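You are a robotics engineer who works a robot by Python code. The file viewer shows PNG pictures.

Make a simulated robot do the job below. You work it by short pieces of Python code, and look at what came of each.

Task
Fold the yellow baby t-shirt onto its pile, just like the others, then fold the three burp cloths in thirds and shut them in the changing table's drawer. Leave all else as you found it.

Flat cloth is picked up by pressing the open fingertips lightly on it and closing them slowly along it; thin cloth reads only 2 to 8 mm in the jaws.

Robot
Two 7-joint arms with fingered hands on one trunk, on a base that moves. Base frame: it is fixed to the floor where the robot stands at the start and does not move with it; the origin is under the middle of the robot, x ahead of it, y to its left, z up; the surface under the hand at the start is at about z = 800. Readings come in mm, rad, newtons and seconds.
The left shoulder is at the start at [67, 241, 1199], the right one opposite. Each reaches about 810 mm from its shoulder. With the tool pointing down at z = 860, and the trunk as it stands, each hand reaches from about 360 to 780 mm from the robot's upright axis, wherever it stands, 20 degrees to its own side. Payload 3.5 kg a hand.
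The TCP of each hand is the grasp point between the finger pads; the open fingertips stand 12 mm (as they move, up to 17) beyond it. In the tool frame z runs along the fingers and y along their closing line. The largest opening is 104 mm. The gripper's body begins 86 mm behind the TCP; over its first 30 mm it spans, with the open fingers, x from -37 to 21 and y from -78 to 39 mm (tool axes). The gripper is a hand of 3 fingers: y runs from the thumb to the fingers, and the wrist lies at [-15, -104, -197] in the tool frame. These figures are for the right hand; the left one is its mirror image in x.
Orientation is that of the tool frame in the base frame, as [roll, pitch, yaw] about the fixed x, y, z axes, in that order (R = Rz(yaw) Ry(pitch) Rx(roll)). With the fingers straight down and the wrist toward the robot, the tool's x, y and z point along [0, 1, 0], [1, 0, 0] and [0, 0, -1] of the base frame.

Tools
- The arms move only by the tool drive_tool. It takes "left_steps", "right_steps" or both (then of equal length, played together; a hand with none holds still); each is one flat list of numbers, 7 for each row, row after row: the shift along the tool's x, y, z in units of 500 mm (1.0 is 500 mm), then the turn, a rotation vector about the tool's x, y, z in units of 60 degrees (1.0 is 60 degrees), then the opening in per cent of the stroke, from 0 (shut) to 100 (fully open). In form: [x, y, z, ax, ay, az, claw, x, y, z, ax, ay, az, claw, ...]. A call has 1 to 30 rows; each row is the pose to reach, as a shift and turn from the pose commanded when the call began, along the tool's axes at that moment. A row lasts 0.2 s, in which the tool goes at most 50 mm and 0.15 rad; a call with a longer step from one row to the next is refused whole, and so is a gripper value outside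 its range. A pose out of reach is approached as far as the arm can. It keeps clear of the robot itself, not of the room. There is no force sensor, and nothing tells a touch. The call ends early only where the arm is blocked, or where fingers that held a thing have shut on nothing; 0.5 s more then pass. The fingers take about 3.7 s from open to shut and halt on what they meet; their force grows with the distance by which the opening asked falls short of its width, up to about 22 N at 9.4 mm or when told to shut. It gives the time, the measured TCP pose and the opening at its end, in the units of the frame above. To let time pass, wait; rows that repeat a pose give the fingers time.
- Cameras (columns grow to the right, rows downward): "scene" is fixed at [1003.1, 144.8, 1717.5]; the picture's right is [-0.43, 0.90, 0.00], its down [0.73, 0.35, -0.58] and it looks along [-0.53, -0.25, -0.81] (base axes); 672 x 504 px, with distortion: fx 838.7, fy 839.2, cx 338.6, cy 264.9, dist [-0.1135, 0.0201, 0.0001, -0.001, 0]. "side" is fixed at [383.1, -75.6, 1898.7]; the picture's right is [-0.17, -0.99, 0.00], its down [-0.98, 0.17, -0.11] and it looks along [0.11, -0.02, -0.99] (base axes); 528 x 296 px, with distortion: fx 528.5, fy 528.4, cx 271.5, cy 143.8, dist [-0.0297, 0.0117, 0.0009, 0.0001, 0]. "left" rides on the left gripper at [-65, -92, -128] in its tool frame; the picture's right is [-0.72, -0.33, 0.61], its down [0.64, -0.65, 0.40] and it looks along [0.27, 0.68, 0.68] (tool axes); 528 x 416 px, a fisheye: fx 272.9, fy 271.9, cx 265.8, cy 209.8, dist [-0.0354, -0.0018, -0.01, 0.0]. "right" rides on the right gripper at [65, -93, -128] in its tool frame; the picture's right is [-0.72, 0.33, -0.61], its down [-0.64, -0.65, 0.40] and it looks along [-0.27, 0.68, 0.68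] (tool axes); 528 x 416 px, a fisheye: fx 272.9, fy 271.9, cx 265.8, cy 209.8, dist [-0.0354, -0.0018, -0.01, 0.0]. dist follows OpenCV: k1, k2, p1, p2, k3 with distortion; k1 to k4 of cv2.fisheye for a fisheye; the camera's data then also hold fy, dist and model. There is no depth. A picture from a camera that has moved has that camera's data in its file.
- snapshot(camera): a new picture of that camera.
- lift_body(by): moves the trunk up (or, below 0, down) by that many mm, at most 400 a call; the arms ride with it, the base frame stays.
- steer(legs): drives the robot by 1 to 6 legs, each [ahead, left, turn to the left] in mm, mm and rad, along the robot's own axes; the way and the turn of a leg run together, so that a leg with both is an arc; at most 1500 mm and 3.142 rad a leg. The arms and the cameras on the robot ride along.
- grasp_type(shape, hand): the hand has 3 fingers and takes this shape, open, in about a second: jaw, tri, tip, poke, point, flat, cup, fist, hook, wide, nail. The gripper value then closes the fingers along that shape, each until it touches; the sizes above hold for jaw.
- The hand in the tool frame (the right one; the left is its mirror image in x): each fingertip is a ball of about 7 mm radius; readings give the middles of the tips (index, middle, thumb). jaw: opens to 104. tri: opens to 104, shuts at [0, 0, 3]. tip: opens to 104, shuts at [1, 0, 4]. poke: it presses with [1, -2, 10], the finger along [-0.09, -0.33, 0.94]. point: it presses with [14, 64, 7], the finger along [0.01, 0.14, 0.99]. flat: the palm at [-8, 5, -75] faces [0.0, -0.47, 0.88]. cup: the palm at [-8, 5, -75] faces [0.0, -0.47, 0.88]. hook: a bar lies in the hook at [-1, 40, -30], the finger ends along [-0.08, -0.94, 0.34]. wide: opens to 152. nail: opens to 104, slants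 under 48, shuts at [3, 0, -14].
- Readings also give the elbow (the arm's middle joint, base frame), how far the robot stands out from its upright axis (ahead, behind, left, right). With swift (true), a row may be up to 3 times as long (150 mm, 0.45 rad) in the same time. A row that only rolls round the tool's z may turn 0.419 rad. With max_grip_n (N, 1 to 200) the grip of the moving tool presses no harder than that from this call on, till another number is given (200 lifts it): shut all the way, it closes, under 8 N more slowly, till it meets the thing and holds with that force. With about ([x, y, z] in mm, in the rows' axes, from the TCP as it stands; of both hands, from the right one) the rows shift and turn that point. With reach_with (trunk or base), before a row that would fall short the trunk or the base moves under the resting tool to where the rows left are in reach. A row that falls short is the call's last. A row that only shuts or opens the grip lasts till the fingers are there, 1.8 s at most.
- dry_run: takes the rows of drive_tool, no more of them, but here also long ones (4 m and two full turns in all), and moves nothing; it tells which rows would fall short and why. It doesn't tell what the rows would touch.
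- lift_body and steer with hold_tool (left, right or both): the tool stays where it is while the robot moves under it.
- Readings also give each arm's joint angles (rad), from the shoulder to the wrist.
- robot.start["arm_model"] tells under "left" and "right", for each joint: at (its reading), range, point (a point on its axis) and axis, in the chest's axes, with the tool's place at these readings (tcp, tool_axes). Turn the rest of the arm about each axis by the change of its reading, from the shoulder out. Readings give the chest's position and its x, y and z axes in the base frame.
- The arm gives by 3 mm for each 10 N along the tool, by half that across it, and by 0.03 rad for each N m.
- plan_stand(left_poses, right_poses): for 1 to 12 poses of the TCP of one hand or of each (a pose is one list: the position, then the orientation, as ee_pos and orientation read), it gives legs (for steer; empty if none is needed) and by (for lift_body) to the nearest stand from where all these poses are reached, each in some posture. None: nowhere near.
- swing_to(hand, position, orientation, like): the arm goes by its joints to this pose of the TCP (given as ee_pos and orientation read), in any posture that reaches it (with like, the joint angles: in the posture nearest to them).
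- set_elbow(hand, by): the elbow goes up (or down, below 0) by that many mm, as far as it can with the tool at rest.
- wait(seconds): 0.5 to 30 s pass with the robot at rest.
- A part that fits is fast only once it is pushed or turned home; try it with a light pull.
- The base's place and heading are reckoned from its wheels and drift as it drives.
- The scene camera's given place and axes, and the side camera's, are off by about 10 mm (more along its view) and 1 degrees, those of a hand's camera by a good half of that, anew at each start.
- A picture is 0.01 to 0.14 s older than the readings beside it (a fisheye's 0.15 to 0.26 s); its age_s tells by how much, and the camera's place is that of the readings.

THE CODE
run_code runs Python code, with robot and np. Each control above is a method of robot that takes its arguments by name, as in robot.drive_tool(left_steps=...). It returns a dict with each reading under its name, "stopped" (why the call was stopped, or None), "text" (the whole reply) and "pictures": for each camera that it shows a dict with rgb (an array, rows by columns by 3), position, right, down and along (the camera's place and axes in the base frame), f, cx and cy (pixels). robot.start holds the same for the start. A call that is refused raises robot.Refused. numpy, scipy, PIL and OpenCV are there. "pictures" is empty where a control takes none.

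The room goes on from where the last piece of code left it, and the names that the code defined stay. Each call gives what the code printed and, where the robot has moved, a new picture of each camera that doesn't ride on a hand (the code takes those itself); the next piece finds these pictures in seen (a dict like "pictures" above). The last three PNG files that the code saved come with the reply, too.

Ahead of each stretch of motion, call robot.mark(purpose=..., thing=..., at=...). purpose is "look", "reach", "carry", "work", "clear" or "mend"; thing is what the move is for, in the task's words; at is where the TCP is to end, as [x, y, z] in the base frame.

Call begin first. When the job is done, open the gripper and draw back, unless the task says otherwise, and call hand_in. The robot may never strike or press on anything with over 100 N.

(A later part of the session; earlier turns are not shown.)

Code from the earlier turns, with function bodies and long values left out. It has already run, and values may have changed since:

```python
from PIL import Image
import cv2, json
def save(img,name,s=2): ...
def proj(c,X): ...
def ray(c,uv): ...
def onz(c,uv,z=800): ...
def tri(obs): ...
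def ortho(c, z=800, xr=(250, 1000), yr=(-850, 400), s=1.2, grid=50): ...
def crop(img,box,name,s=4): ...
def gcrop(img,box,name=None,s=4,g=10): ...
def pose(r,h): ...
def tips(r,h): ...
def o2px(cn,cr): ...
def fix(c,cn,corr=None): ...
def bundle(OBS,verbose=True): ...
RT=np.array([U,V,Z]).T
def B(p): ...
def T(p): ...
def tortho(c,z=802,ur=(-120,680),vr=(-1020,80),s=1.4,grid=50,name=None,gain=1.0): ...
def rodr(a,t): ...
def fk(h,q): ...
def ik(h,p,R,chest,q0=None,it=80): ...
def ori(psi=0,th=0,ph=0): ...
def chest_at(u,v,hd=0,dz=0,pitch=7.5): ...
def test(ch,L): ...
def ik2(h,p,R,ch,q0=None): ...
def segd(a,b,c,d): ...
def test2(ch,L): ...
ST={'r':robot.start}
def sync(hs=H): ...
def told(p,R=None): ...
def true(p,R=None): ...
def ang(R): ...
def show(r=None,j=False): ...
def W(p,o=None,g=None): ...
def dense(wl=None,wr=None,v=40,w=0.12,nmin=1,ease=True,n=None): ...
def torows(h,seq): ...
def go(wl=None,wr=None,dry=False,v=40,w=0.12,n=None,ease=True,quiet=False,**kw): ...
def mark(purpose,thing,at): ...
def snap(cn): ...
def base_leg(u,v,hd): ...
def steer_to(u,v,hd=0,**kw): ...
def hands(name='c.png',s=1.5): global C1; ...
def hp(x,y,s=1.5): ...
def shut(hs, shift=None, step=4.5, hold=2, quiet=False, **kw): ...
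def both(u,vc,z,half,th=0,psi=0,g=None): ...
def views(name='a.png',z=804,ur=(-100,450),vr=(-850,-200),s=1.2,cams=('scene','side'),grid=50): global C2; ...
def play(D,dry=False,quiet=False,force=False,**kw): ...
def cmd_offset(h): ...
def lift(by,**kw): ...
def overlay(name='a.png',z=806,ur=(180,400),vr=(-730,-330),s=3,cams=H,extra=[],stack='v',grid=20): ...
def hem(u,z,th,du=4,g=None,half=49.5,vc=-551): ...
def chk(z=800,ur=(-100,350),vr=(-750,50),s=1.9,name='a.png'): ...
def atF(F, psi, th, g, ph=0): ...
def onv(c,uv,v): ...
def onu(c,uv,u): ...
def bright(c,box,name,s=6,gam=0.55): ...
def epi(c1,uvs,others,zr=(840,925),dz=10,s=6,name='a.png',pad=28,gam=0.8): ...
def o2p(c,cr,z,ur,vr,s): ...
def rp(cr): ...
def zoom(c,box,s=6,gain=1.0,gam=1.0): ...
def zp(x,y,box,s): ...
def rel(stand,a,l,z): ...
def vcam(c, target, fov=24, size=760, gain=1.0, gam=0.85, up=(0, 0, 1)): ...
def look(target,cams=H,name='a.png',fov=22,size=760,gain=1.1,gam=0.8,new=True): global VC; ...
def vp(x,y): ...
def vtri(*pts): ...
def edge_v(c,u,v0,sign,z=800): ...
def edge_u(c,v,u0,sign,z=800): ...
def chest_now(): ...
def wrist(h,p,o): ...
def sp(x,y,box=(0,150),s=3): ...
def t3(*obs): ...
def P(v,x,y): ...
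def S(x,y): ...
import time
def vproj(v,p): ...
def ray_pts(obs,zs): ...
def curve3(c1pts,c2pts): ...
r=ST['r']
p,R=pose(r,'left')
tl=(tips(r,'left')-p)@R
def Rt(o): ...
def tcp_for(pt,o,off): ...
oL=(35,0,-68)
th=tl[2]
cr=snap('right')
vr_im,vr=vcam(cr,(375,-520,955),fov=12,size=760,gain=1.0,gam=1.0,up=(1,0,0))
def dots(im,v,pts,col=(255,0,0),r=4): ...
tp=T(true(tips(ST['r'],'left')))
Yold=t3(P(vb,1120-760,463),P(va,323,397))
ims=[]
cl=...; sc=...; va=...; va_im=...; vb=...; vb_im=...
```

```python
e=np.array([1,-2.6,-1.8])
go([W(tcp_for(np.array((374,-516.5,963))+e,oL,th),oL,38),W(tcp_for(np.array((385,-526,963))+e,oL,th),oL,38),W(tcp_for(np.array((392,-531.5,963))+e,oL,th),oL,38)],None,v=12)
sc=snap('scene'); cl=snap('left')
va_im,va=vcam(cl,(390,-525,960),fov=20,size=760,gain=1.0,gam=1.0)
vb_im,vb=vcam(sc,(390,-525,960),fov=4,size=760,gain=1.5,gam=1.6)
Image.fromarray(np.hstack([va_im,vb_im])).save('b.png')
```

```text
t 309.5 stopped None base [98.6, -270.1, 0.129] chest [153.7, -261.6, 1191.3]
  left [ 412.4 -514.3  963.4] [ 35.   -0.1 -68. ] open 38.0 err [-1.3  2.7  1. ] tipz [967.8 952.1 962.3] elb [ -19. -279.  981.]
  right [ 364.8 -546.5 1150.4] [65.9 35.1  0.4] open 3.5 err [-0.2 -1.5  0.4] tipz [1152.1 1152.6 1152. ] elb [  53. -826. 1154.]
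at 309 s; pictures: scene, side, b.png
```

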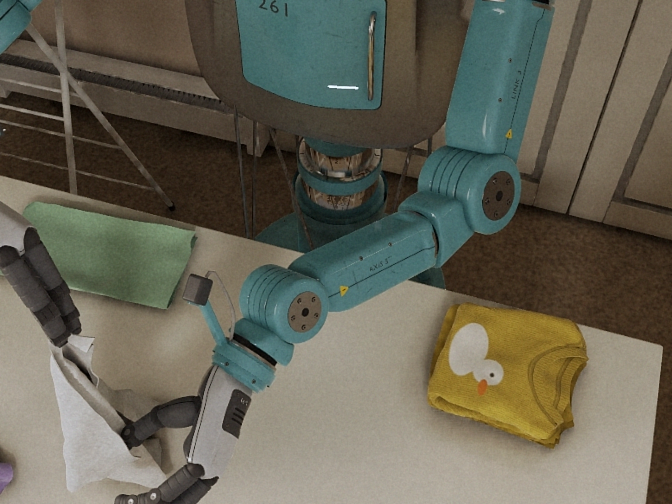

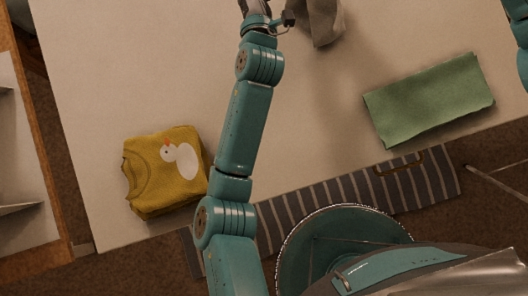

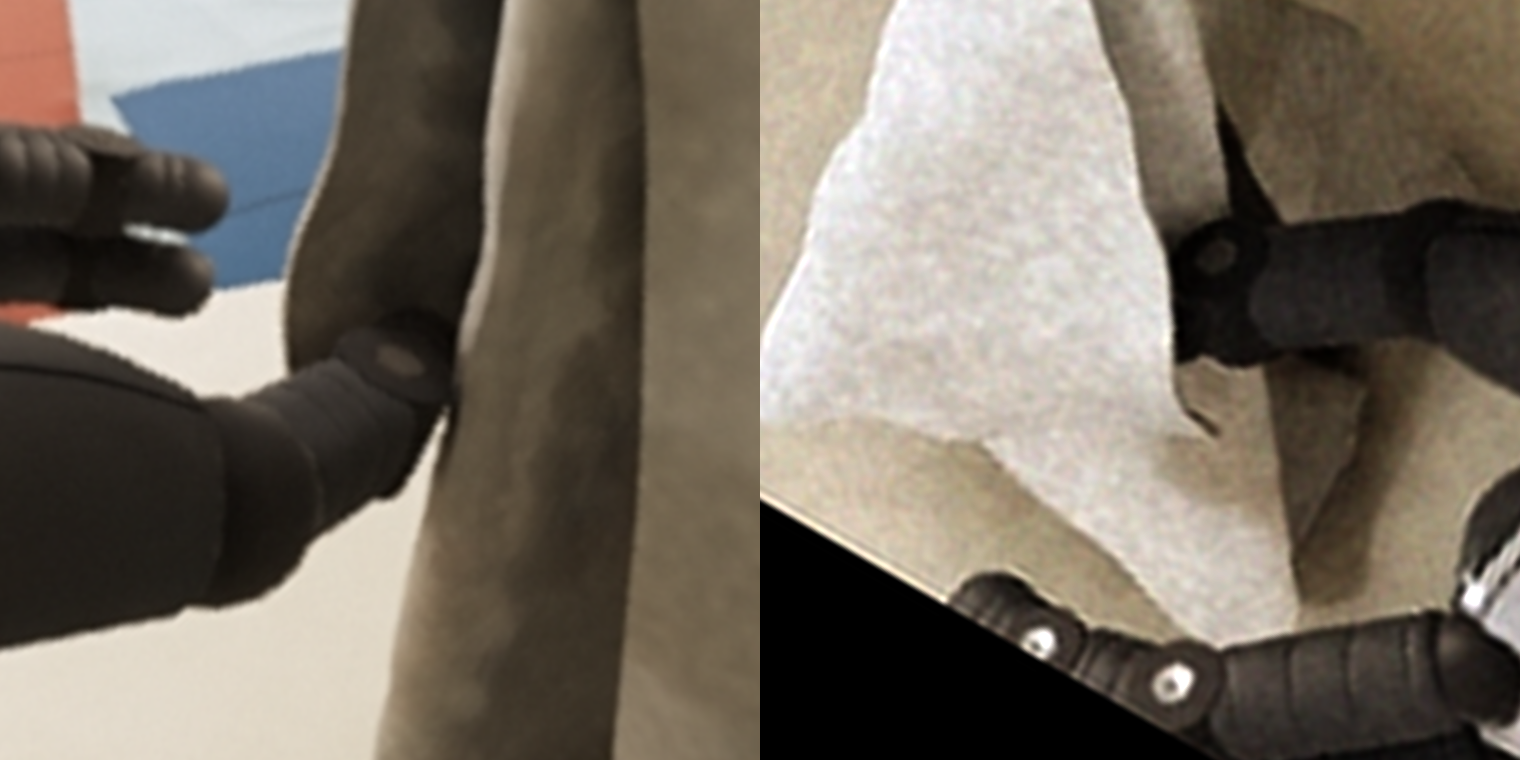

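```python
yy=Rt(oL)[:,1]
shut(['left'],shift={'left':tuple(-14*yy)},step=5)
sc=snap('scene'); cl=snap('left')
va_im,va=vcam(cl,(395,-525,960),fov=20,size=760,gain=1.0,gam=1.0)
vb_im,vb=vcam(sc,(395,-525,960),fov=4,size=760,gain=1.5,gam=1.6)
Image.fromarray(np.hstack([va_im,vb_im])).save('b.png')
```

```text
t 311.6 stopped None base [98.6, -270.1, 0.129] chest [153.8, -261.6, 1191.3]
  left [ 400.9 -522.1  963.8] [ 35.   -0.1 -68. ] open 0.0 err [-1.4  2.9  1.4] tipz [967.4 952.7 962.6] elb [ -26. -281.  974.]
  right [ 364.9 -546.4 1150.3] [65.9 35.1  0.4] open 3.5 err [-0.1 -1.4  0.3] tipz [1152.  1152.5 1151.9] elb [  53. -826. 1154.]
at 312 s; pictures: scene, side, b.png
```

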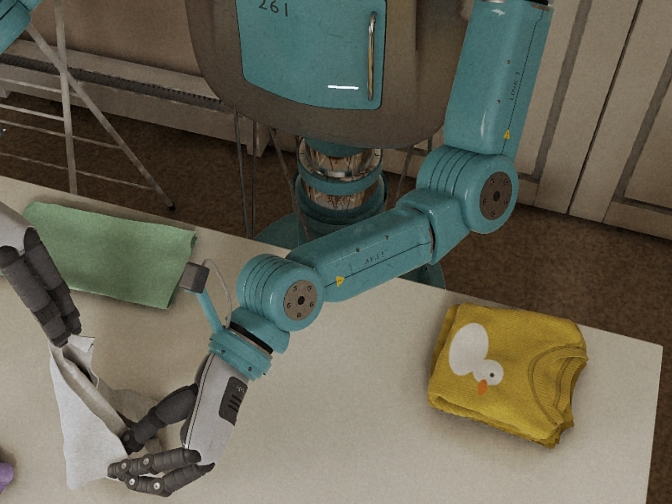

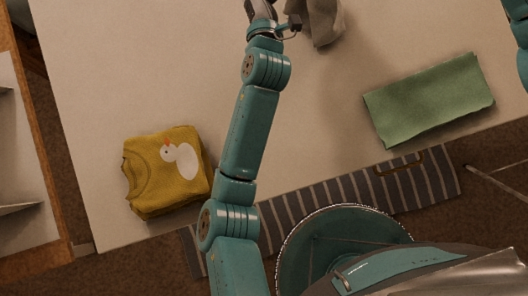

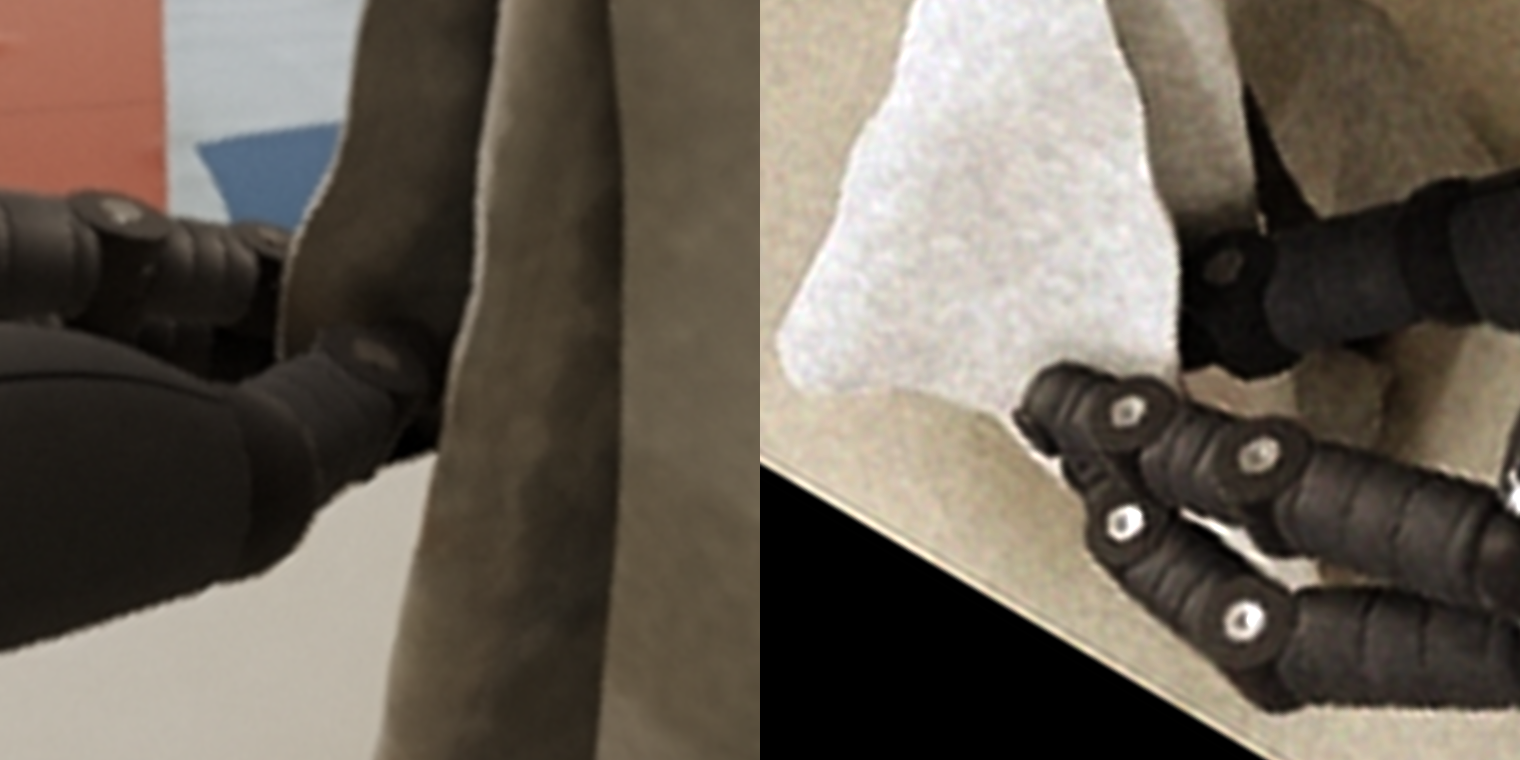

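```python
pR0=np.array([365,-545,1150.]); pR1=np.array([425,-543,1200.])
wl=[];wr=[]
for k,a in enumerate([22,38,56,74,90]):
    s=(a-7)/83
    pr=pR0+(pR1-pR0)*s; rr=185 if a<90 else 188
    du=36*(1-s)
    rel=np.array([du,np.sin(np.radians(a)),-np.cos(np.radians(a))]); rel[1:]*=np.sqrt(rr**2-du**2)
    wl.append(W(pr+rel,(35-47*min(1,s*1.3),32*s,-68*(1-s)),0)); wr.append(W(pr,(66-48*s,35-3*s,0),0))
    print(np.round(pr),np.round(pr+rel),wrist('left',wl[-1][0],wl[-1][1]),wrist('right',wr[-1][0],wr[-1][1]))
ok=go(wl,wr,dry=True,v=25)
if ok:
    mark('work','grey burp cloth: spread it between the hands',wl[-1][0])
    go(wl,wr,v=25)
    sc=snap('scene'); zoom(sc,(0,200,400,504),3,1.4,1.3).save('a.png'); hands()
```

```text
[ 376. -545. 1159.] [ 405. -476.  990.] [ 232. -366. 1077.] [ 282. -719. 1263.]
[ 387. -544. 1169.] [ 410. -431. 1024.] [ 253. -317. 1134.] [ 267. -700. 1274.]
[ 400. -544. 1180.] [ 415. -391. 1076.] [ 265. -283. 1201.] [ 255. -675. 1287.]
[ 413. -543. 1190.] [ 420. -366. 1139.] [ 261. -271. 1264.] [ 248. -645. 1300.]
[ 425. -543. 1200.] [ 425. -355. 1200.] [ 240. -300. 1312.] [ 246. -617. 1312.]
14 rows: every row is in reach
t 315.8 stopped None base [98.6, -270.1, 0.129] chest [153.6, -261.6, 1191.9]
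  left [ 423.1 -352.9 1201.5] [-11.9  32.2  -0. ] open 0.0 err [-1.9  2.1  1.5] tipz [1200.1 1201.8 1195. ] elb [  32. -151. 1191.]
  right [ 424.8 -542.9 1201.4] [17.8 32.3  0.5] open 3.0 err [-0.2  0.1  1.4] tipz [1201.8 1202.7 1202.5] elb [  59. -799. 1208.]
at 316 s; pictures: scene, side, a.png, c.png
```

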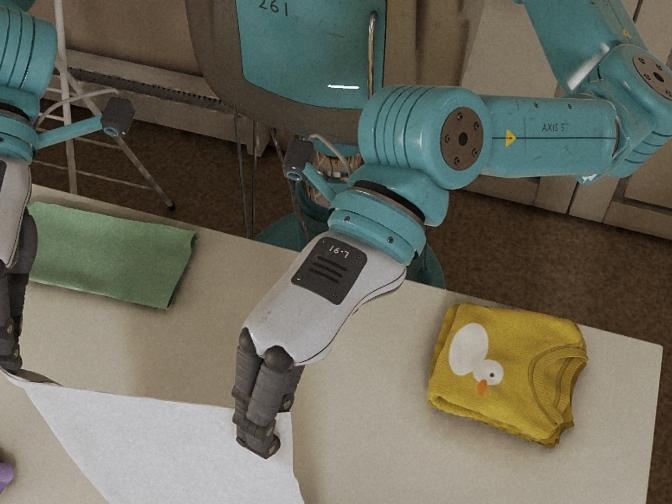

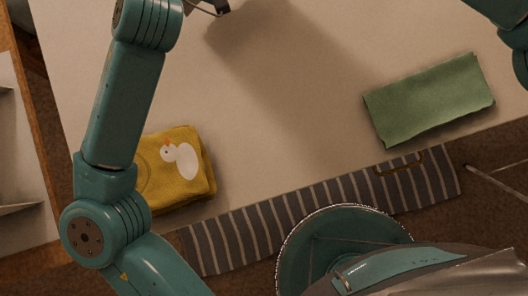

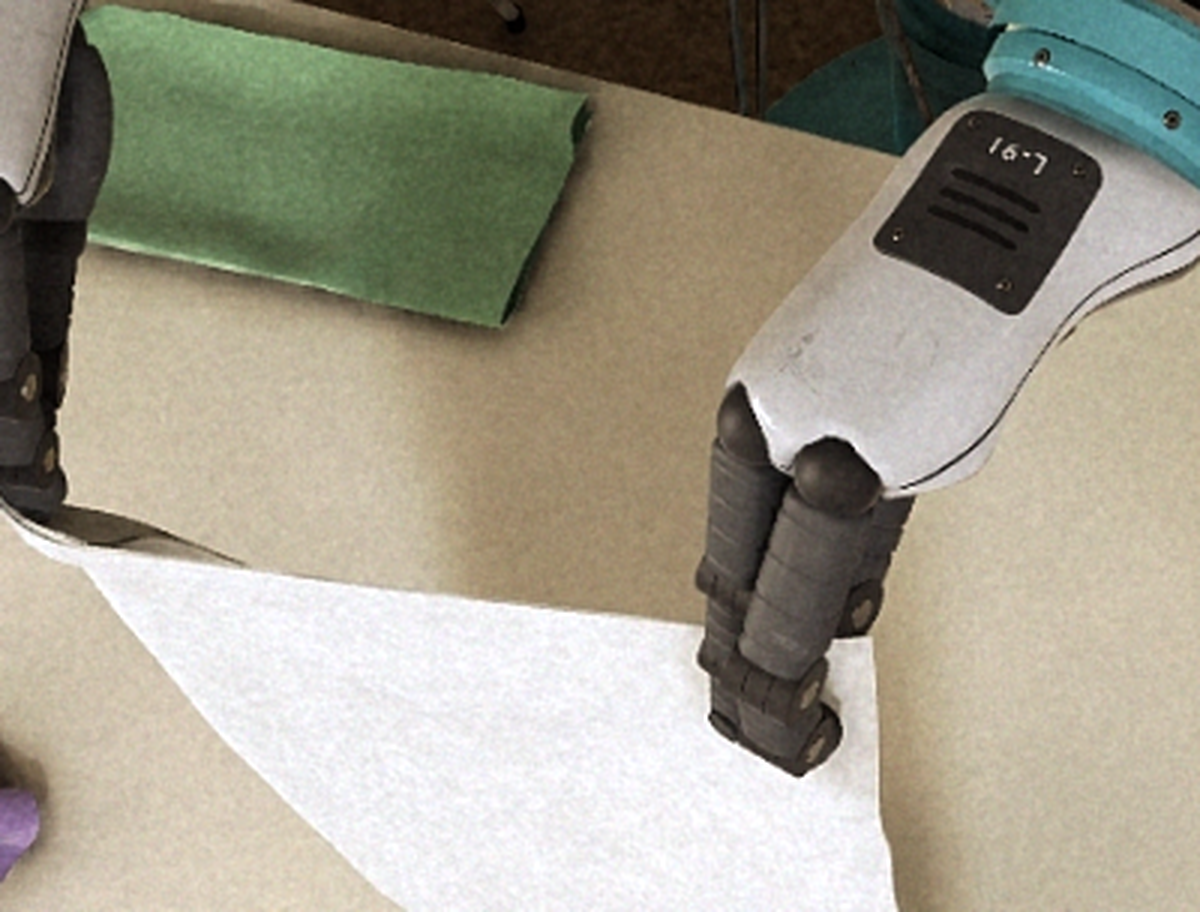

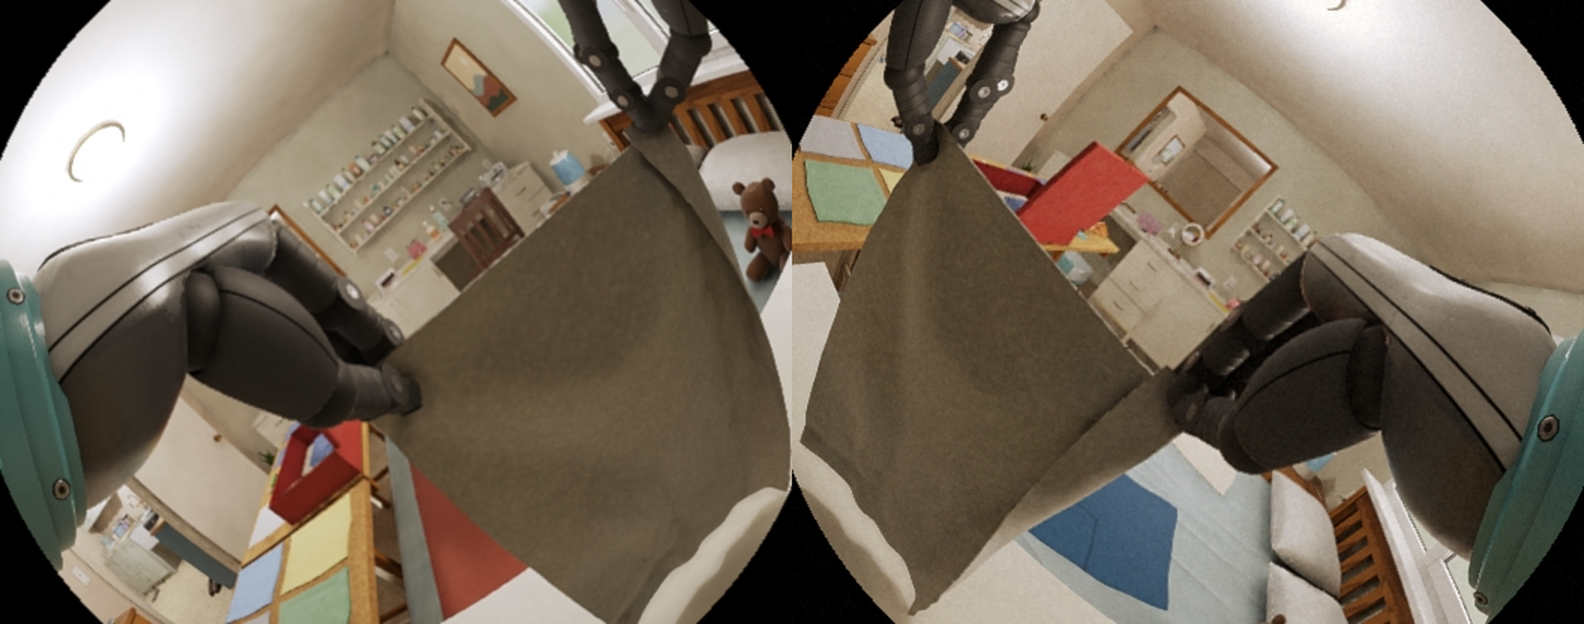

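```python
def uplane(c,u0,vr=(-640,-280),zr=(780,1240),s=2,gain=1.0,gam=0.7,grid=50):
    vv=np.arange(vr[1],vr[0],-1/s); zz=np.arange(zr[1],zr[0],-1/s)
    G=np.stack([np.full((len(zz),len(vv)),u0,float),vv[None].repeat(len(zz),0),zz[:,None].repeat(len(vv),1)],-1)
    uv=proj(c,B(G.reshape(-1,3))).reshape(G.shape[:2]+(2,)).astype(np.float32)
    im=cv2.remap(c['rgb'],uv[...,0],uv[...,1],cv2.INTER_CUBIC).astype(float)/255
    im=(np.clip(im**gam*gain,0,1)*255).astype(np.uint8).copy()
    for v in range(int(np.ceil(vr[0]/grid)*grid),vr[1],grid):
        x=int((vr[1]-v)*s); cv2.line(im,(x,0),(x,10),(255,0,0),1); cv2.putText(im,str(v),(x-18,22),0,0.4,(255,0,0),1)
    for z in range(int(np.ceil(zr[0]/grid)*grid),zr[1],grid):
        y=int((zr[1]-z)*s); cv2.line(im,(0,y),(10,y),(255,0,0),1); cv2.putText(im,str(z),(12,y+4),0,0.4,(255,0,0),1)
    return im
cl=snap('left'); cr=snap('right')
Image.fromarray(np.hstack([uplane(cl,432),uplane(cr,432)])).save('a.png')
look((428,-535,1180),cams=['left','right'],name='b.png',fov=16,gain=1.1,gam=0.65)
```

```text
at 318 s; pictures: a.png, b.png
```

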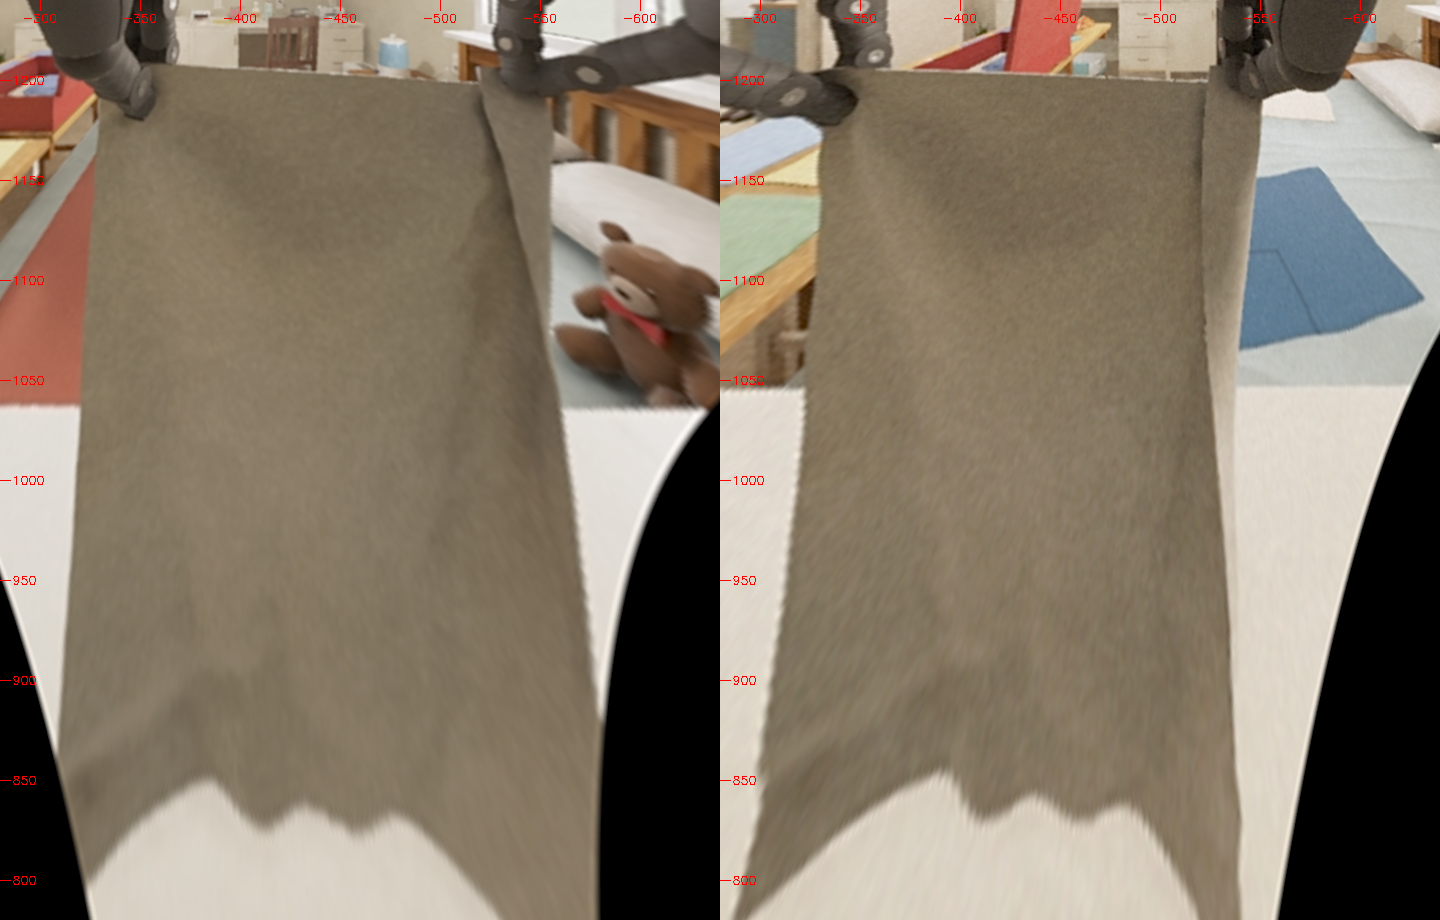

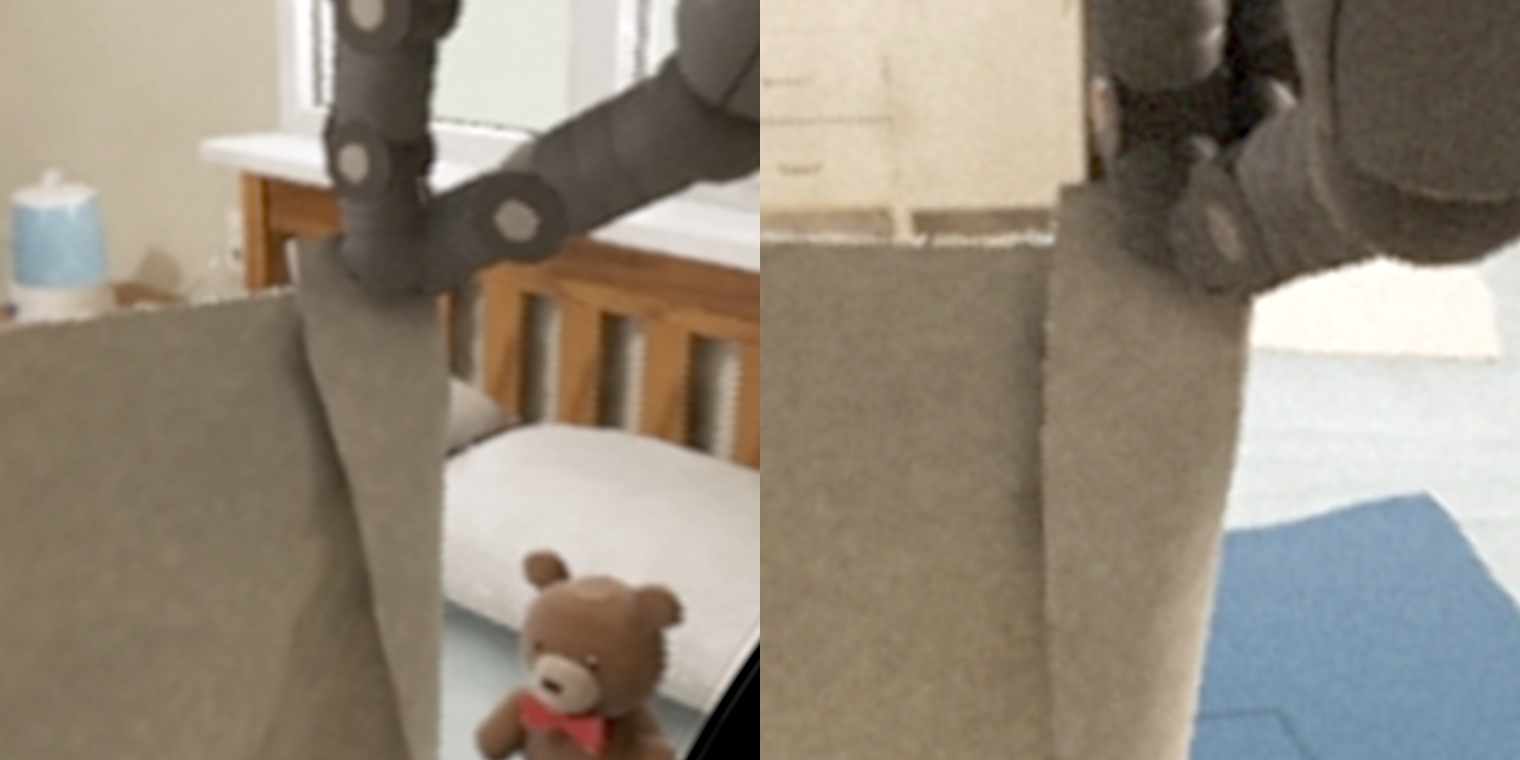

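```python
def up(c,x,y,u0=432,vr=(-640,-280),zr=(780,1240),s=2): return (c,proj(c,B(np.array([u0,vr[1]-x/s,zr[1]-y/s]))))
eL=[up(cl,x,y) for x,y in [(483,70),(490,130),(520,240),(553,370),(575,530),(597,690),(612,800)]]
eR=[up(cr,x-720,y) for x,y in [(1208,66),(1203,150),(1203,300),(1214,450),(1226,600),(1236,780),(1240,918)]]
for o in curve3(eL,eR): print('right edge',o)
eL=[up(cl,x,y) for x,y in [(100,120),(90,270),(80,440),(68,620),(58,760)]]
eR=[up(cr,x-720,y) for x,y in [(822,130),(815,270),(803,440),(785,620),(760,800),(733,918)]]
for o in curve3(eL,eR): print('left edge',o)
for a,b in [((208,778),(943,769)),((265,828),(988,822)),((305,803),(1033,793)),((357,832),(1080,823)),((397,813),(1125,803))]:
    print('bottom',t3(up(cl,*a),up(cr,b[0]-720,b[1])))
show(j=True)
```

```text
right edge (array([ 435. , -523.9, 1204.2]), 2)
right edge (array([ 431.2, -522.7, 1186.6]), 25)
right edge (array([ 425.8, -521.6, 1169.6]), 47)
right edge (array([ 419.4, -521.6, 1152.2]), 69)
right edge (array([ 411.7, -521.7, 1134.6]), 91)
right edge (array([ 406.1, -522. , 1115. ]), 111)
right edge (array([ 400.2, -524.2, 1092.7]), 131)
right edge (array([ 398.9, -526.4, 1063.9]), 148)
right edge (array([ 396.3, -529.3, 1030.9]), 164)
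right edge (array([ 393.4, -532.1,  991. ]), 179)
right edge (array([ 388.8, -534.5,  946.2]), 192)
left edge (array([ 434. , -329.4, 1176.5]), 0)
left edge (array([ 434.5, -328.5, 1163.5]), 10)
left edge (array([ 435.8, -327. , 1145.2]), 27)
left edge (array([ 435.9, -325.7, 1126.6]), 43)
left edge (array([ 435.2, -324.2, 1106.1]), 60)
left edge (array([ 436.3, -322.5, 1080.8]), 79)
left edge (array([ 436.2, -321. , 1052.8]), 98)
left edge (array([ 434.1, -319.6, 1022.4]), 117)
left edge (array([ 433.8, -317.1,  980.9]), 139)
left edge (array([ 430.5, -314.6,  932.9]), 161)
left edge (array([ 425.3, -312. ,  875.3]), 183)
bottom (array([ 441. , -383.9,  831.4]), [[-0.3, -0.2], [-0.2, 0.2]])
bottom (array([ 433.6, -412.6,  823.3]), [[-0.2, -0.2], [-0.2, 0.1]])
bottom (array([ 436.9, -433.6,  828.8]), [[-0.3, -0.3], [-0.3, 0.3]])
bottom (array([ 434. , -459. ,  821.1]), [[-0.3, -0.2], [-0.3, 0.2]])
bottom (array([ 437.4, -481. ,  822.2]), [[-0.3, -0.3], [-0.3, 0.3]])
t 315.8 stopped None base [98.6, -270.1, 0.129] chest [153.6, -261.6, 1191.9]
  left [ 423.1 -352.9 1201.5] [-11.9  32.2  -0. ] open 0.0 err [-1.9  2.1  1.5] tipz [1200.1 1201.8 1195. ] elb [  32. -151. 1191.]
     q [1.665, 0.541, -1.049, 1.325, 0.792, -0.977, 0.572] [[-6.5, 5.1, 4.9], [10.0, 5.6, 3.2], [-0.3, -6.8, 3.4]]
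  right [ 424.8 -542.9 1201.4] [17.8 32.3  0.5] open 3.0 err [-0.2  0.1  1.4] tipz [1201.8 1202.7 1202.5] elb [  59. -799. 1208.]
     q [1.733, 0.192, -1.136, 1.107, 0.723, -0.939, 0.658] [[2.0, 4.7, 2.5], [-12.0, 8.9, 4.0], [-3.0, 1.0, -0.7]]
at 318 s; pictures: none, as the robot has not moved
```

```python
ch=chest_now()
L=[]
for o in [(70,35,0),(90,35,-20),(90,20,-35),(110,20,-35),(110,35,-35),(130,20,-40)]:
    for (u,z) in [(425,1200),(290,1060),(150,925)]:
        L.append((str(o)+str((u,z)),(u,-355,z),(-12,30,0),(u,-543,z),o))
test2(ch,L)
```

```text
(70, 35, 0)(425, 1200) | l e0 [1.4, -0.1, 0.1, 1.3, 0.1, -1.3, -0.2] el[52, -319, 1115] | r e28 [1.8, -0.0, -0.2, 0.2, 1.3, -1.2, -1.2] el[56, -748, 1242] gap 188
(70, 35, 0)(290, 1060) | l e0 [0.7, 0.0, -0.1, 2.1, 0.2, -1.5, -0.0] el[-53, -284, 951] | r e0 [1.1, 0.2, -0.4, 1.4, 1.4, -1.2, -0.7] el[8, -826, 1029] gap 188
(70, 35, 0)(150, 925) | l e0 [0.0, 0.4, -0.3, 2.4, 0.0, -1.1, 0.4] el[-240, -174, 907] | r e0 [0.5, 0.4, -0.5, 1.9, 1.3, -1.0, -0.7] el[-128, -871, 929] gap 188
(90, 35, -20)(425, 1200) | l e0 [1.4, -0.1, 0.1, 1.3, 0.1, -1.3, -0.2] el[52, -319, 1115] | r e28 [1.8, -0.0, -0.3, 0.2, 1.5, -1.2, -1.5] el[56, -749, 1240] gap 188
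(90, 35, -20)(290, 1060) | l e0 [0.7, 0.0, -0.1, 2.1, 0.2, -1.5, -0.0] el[-53, -284, 951] | r e0 [1.1, 0.3, -0.5, 1.4, 1.5, -1.1, -1.0] el[7, -835, 1031] gap 188
(90, 35, -20)(150, 925) | l e0 [0.0, 0.4, -0.3, 2.4, 0.0, -1.1, 0.4] el[-240, -174, 907] | r e0 [0.5, 0.4, -0.5, 1.9, 1.4, -1.0, -1.1] el[-129, -875, 930] gap 188
(90, 20, -35)(425, 1200) | l e0 [1.4, -0.1, 0.1, 1.3, 0.1, -1.3, -0.2] el[52, -319, 1115] | r e2 [1.8, -0.1, -0.2, 0.2, 1.1, -1.2, -1.6] el[51, -731, 1259] gap 188
(90, 20, -35)(290, 1060) | l e0 [0.7, 0.0, -0.1, 2.1, 0.2, -1.5, -0.0] el[-53, -284, 951] | r e0 [1.1, 0.4, -0.7, 1.6, 1.2, -1.0, -0.9] el[7, -858, 1044] gap 188
(90, 20, -35)(150, 925) | l e0 [0.0, 0.4, -0.3, 2.4, 0.0, -1.1, 0.4] el[-240, -174, 907] | r e0 [0.5, 0.4, -0.6, 2.1, 0.8, -1.0, -0.8] el[-130, -879, 931] gap 188
(110, 20, -35)(425, 1200) | l e0 [1.4, -0.1, 0.1, 1.3, 0.1, -1.3, -0.2] el[52, -319, 1115] | r e39 [1.8, -0.0, -0.3, 0.2, 1.4, -1.3, -1.8] el[54, -743, 1251] gap 188
(110, 20, -35)(290, 1060) | l e0 [0.7, 0.0, -0.1, 2.1, 0.2, -1.5, -0.0] el[-53, -284, 951] | r e0 [1.2, 0.3, -0.7, 1.3, 1.6, -1.2, -1.4] el[25, -847, 1071] gap 188
(110, 20, -35)(150, 925) | l e0 [0.0, 0.4, -0.3, 2.4, 0.0, -1.1, 0.4] el[-240, -174, 907] | r e0 [0.6, 0.5, -0.6, 1.9, 1.4, -1.1, -1.3] el[-96, -889, 954] gap 188
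(110, 35, -35)(425, 1200) | l e0 [1.4, -0.1, 0.1, 1.3, 0.1, -1.3, -0.2] el[52, -319, 1115] | r e40 [1.8, -0.0, -0.4, 0.2, 1.7, -1.3, -1.8] el[58, -755, 1231] gap 188
(110, 35, -35)(290, 1060) | l e0 [0.7, 0.0, -0.1, 2.1, 0.2, -1.5, -0.0] el[-53, -284, 951] | r e0 [1.1, 0.3, -0.6, 1.3, 1.9, -1.1, -1.5] el[13, -850, 1049] gap 188
(110, 35, -35)(150, 925) | l e0 [0.0, 0.4, -0.3, 2.4, 0.0, -1.1, 0.4] el[-240, -174, 907] | r e0 [0.5, 0.5, -0.6, 1.8, 1.7, -0.9, -1.5] el[-114, -894, 947] gap 188
(130, 20, -40)(425, 1200) | l e0 [1.4, -0.1, 0.1, 1.3, 0.1, -1.3, -0.2] el[52, -319, 1115] | r e71 [1.8, -0.0, -0.1, 0.2, 1.3, -1.5, -2.1] el[56, -751, 1244] gap 188
(130, 20, -40)(290, 1060) | l e0 [0.7, 0.0, -0.1, 2.1, 0.2, -1.5, -0.0] el[-53, -284, 951] | r e0 [1.4, 0.3, -0.9, 0.9, 2.1, -1.4, -1.9] el[45, -833, 1118] gap 188
(130, 20, -40)(150, 925) | l e0 [0.0, 0.4, -0.3, 2.4, 0.0, -1.1, 0.4] el[-240, -174, 907] | r e0 [0.8, 0.5, -0.7, 1.7, 1.8, -1.2, -1.8] el[-63, -891, 979] gap 188
at 318 s; pictures: none, as the robot has not moved
```

```python
wl=[W((405,-355,1192),(-12,28,0),0)]; wr=[W((402,-546,1195),(92,15,-35),0)]
ok=go(wl+[W((330,-355,1148),(-12,25,0),0),W((130,-355,950),(-12,10,0),0),W((90,-355,905),(-12,5,0),0)],wr+[W((327,-546,1151),(92,15,-32),0),W((127,-546,953),(88,10,-20),0),W((87,-546,908),(80,5,-15),0)],dry=True)
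if ok:
    mark('work','grey burp cloth: lay it flat',(90,-546,905))
    go(wl,wr,v=10,w=0.14)
    show(j=True)
    cl=snap('left'); cr=snap('right')
    Image.fromarray(np.hstack([uplane(cl,412),uplane(cr,412)])).save('a.png'); hands()
```

```text
22 rows: every row is in reach
t 320.6 stopped None base [98.6, -270.1, 0.129] chest [154.1, -261.7, 1190.5]
  left [ 403.3 -351.7 1192.8] [-11.7  28.4   0.1] open 0.0 err [-1.7  3.3  0.8] tipz [1190.9 1192.7 1186.6] elb [  28. -142. 1195.]
  right [ 402.  -547.5 1195.5] [ 92.   15.3 -35.1] open 2.8 err [ 0.  -1.5  0.5] tipz [1193. 1201. 1198.] elb [  58. -777. 1231.]
t 320.6 stopped None base [98.6, -270.1, 0.129] chest [154.1, -261.7, 1190.5]
  left [ 403.3 -351.7 1192.8] [-11.7  28.4   0.1] open 0.0 err [-1.7  3.3  0.8] tipz [1190.9 1192.7 1186.6] elb [  28. -142. 1195.]
     q [1.688, 0.576, -1.08, 1.393, 0.843, -1.059, 0.6] [[-6.5, 5.1, 4.9], [10.0, 5.6, 3.2], [-0.3, -6.8, 3.4]]
  right [ 402.  -547.5 1195.5] [ 92.   15.3 -35.1] open 2.8 err [ 0.  -1.5  0.5] tipz [1193. 1201. 1198.] elb [  58. -777. 1231.]
     q [1.798, 0.115, -0.948, 0.613, 1.712, -1.105, -1.342] [[2.7, 6.3, 3.4], [-11.7, 8.7, 4.2], [-3.0, 1.0, -0.7]]
at 321 s; pictures: scene, side, a.png, c.png
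```

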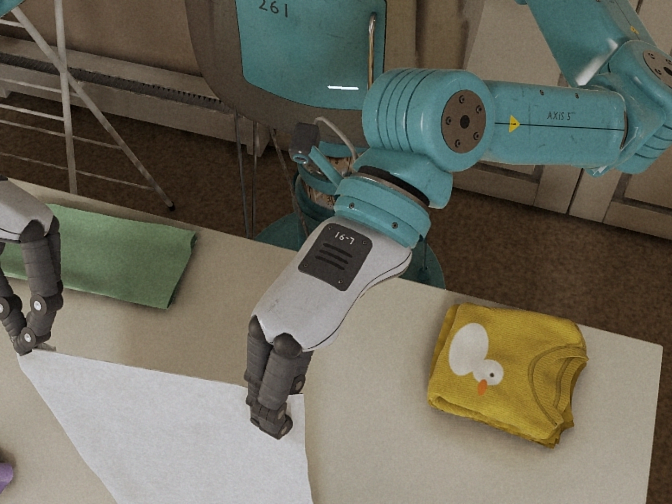

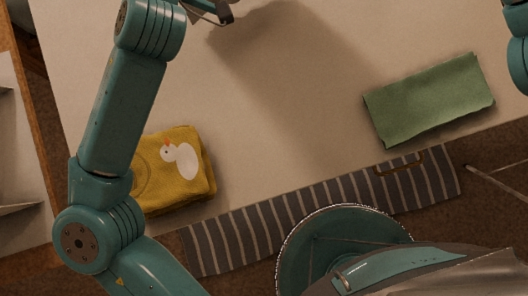

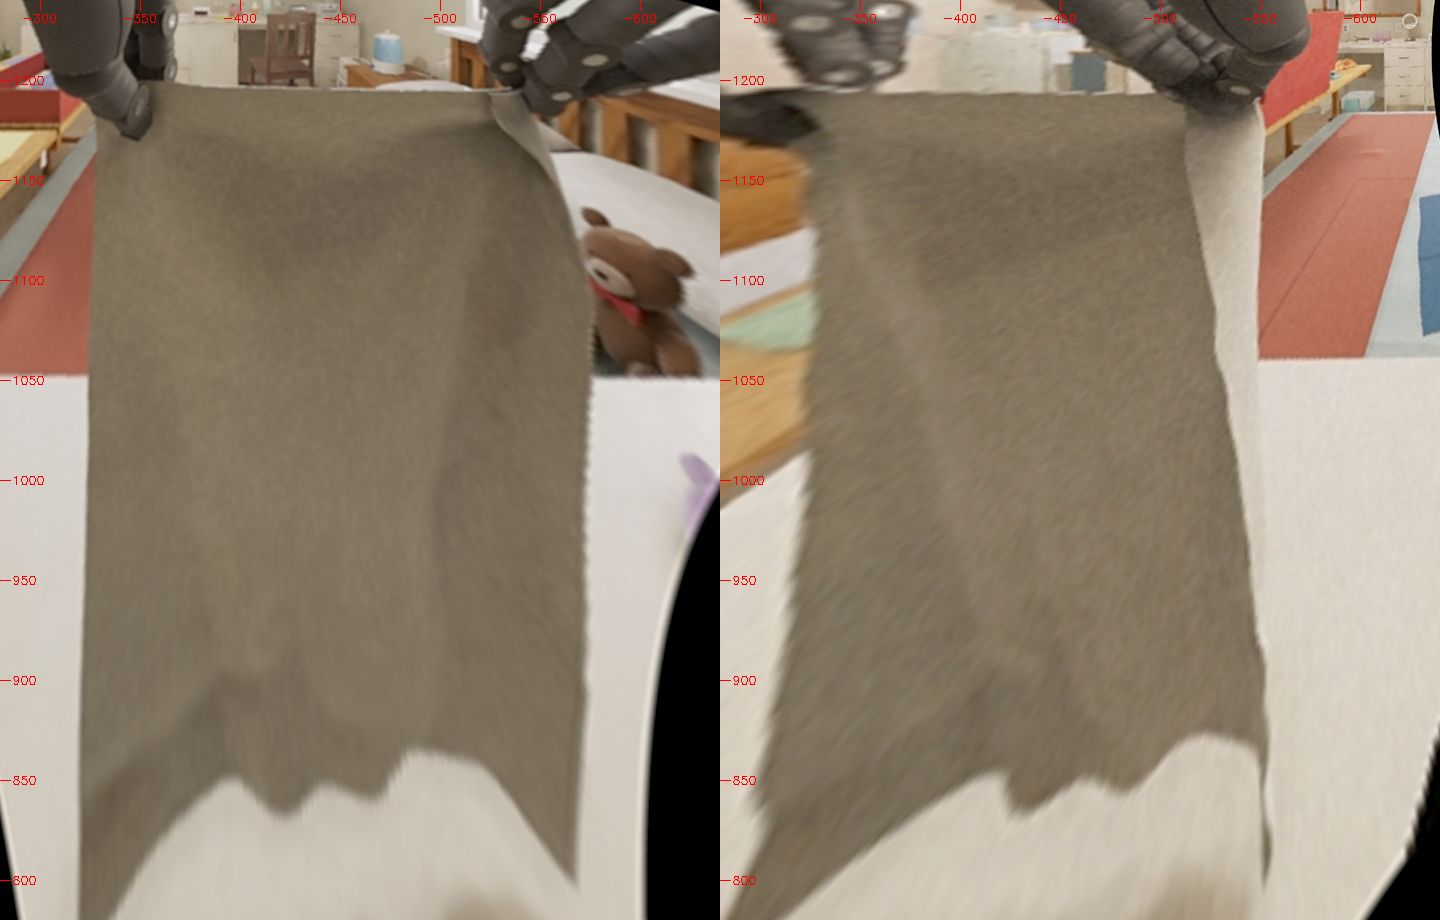

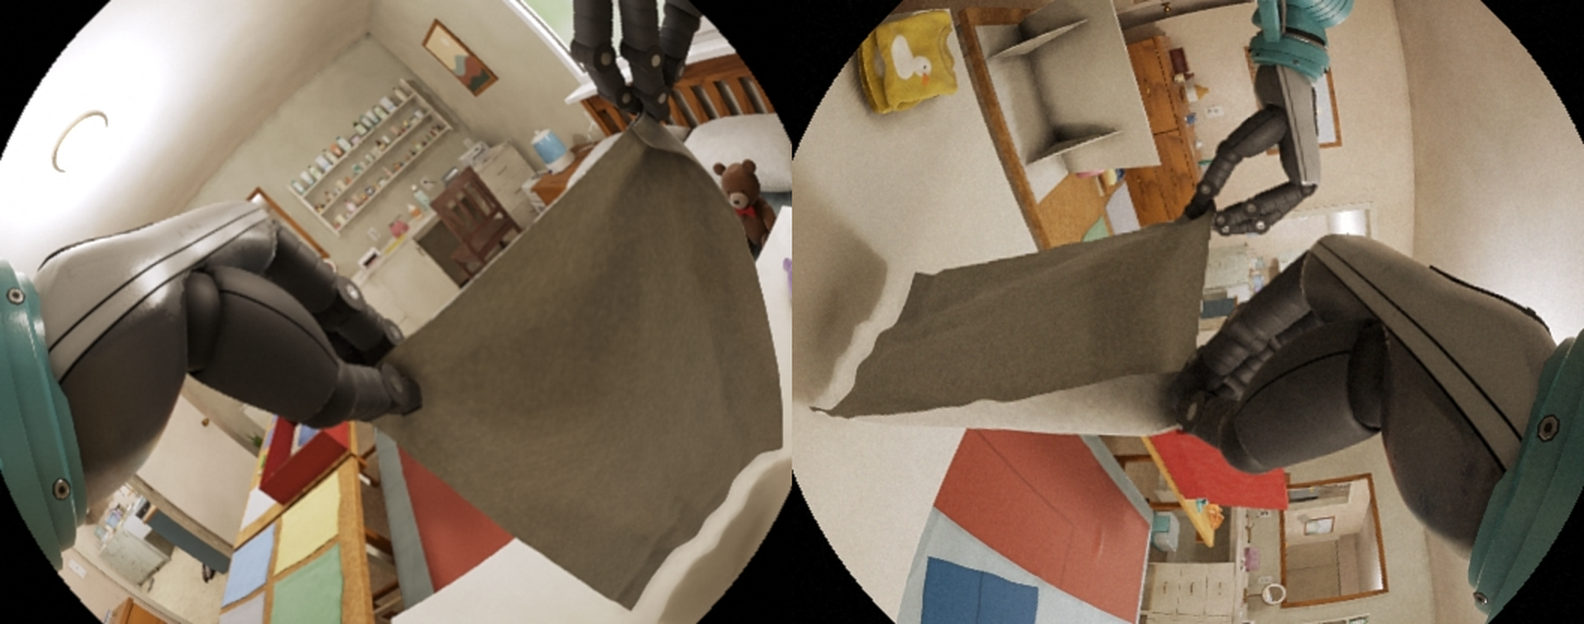

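```python
time.sleep(1.0)
cl=snap('left'); cr=snap('right')
Image.fromarray(np.hstack([uplane(cl,412),uplane(cr,412)])).save('a.png')
print(T(np.array(cl['position'])),T(np.array(cr['position'])))
```

```text
[ 247.26128361 -385.58695902 1255.45763361] [ 273.29644353 -654.56345182 1238.43705277]
at 322 s; pictures: a.png
```

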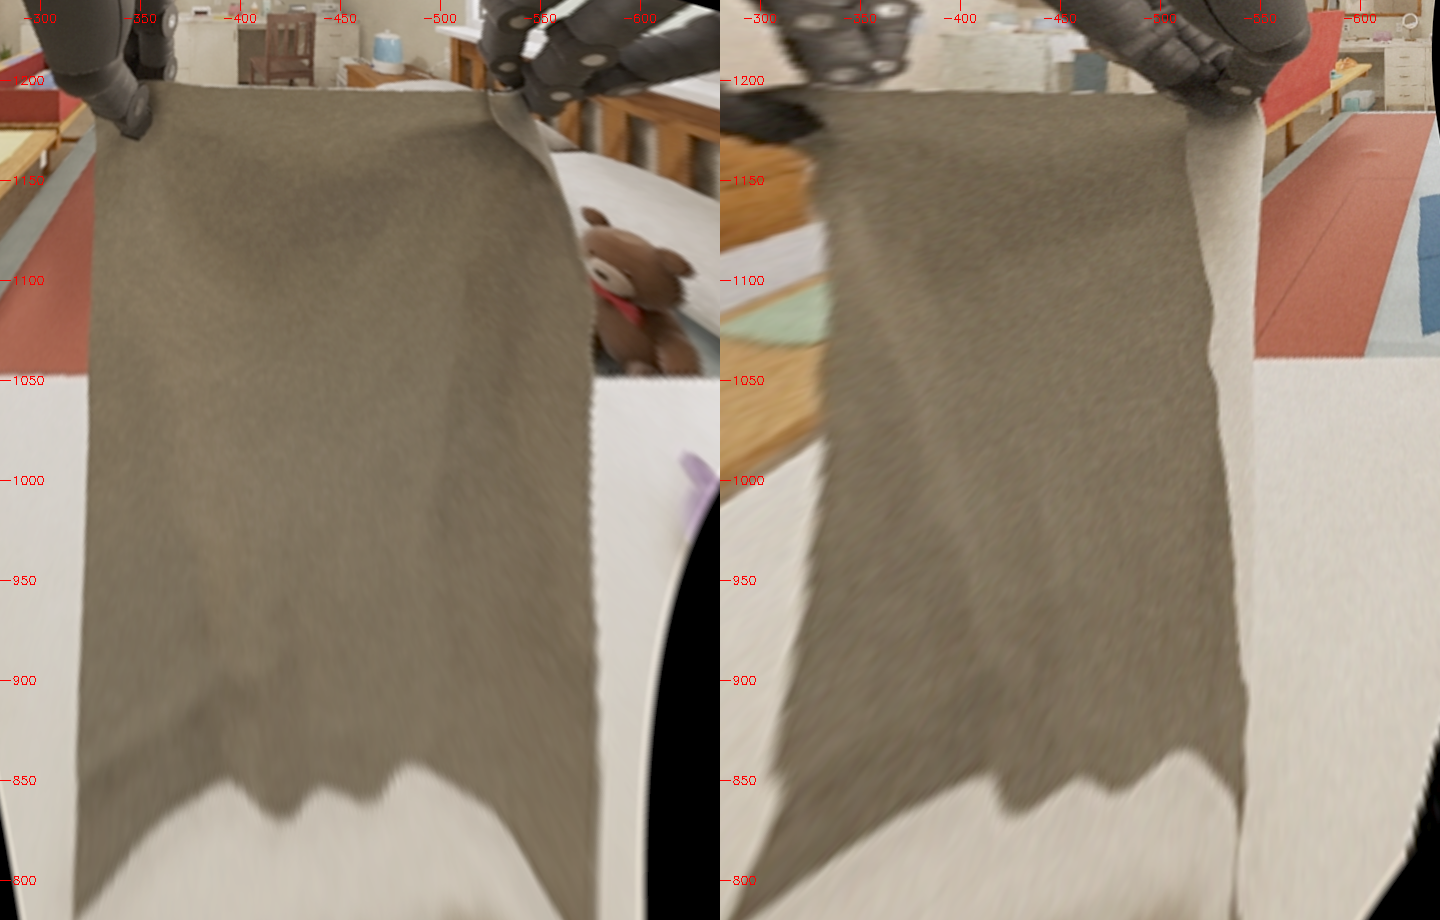

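```python
time.sleep(1.5)
path=[(372,1170),(335,1149),(280,1102),(200,1022),(125,945)]
wl=[];wr=[]
for i,(u,z) in enumerate(path):
    s=(405-u)/280
    wl.append(W((u,-355+5*s,z),(-12,28-18*s,0),0)); wr.append(W((u-3,-546+5*s,z+3),(92,15-5*s,-35+12*s),0))
go(wl,wr,v=[18,22,28,30,28])
views('a.png',z=803,ur=(0,480),vr=(-680,-240),s=1.7,cams=('scene','side'))
hands()
```

```text
t 326.0 stopped None base [98.6, -270.1, 0.129] chest [153.5, -261.6, 1192.2]
  left [ 123.9 -347.2  945.4] [-12.1  10.4   0.1] open 0.0 err [-1.1  2.8  0.4] tipz [941.5 943.3 940.8] elb [ -89.  -37. 1103.]
  right [ 121.4 -542.1  948.3] [ 92.   10.2 -23.1] open 2.8 err [-0.6 -1.1  0.3] tipz [945.3 952.1 950.3] elb [ -24. -944. 1079.]
at 326 s; pictures: scene, side, a.png, c.png
```

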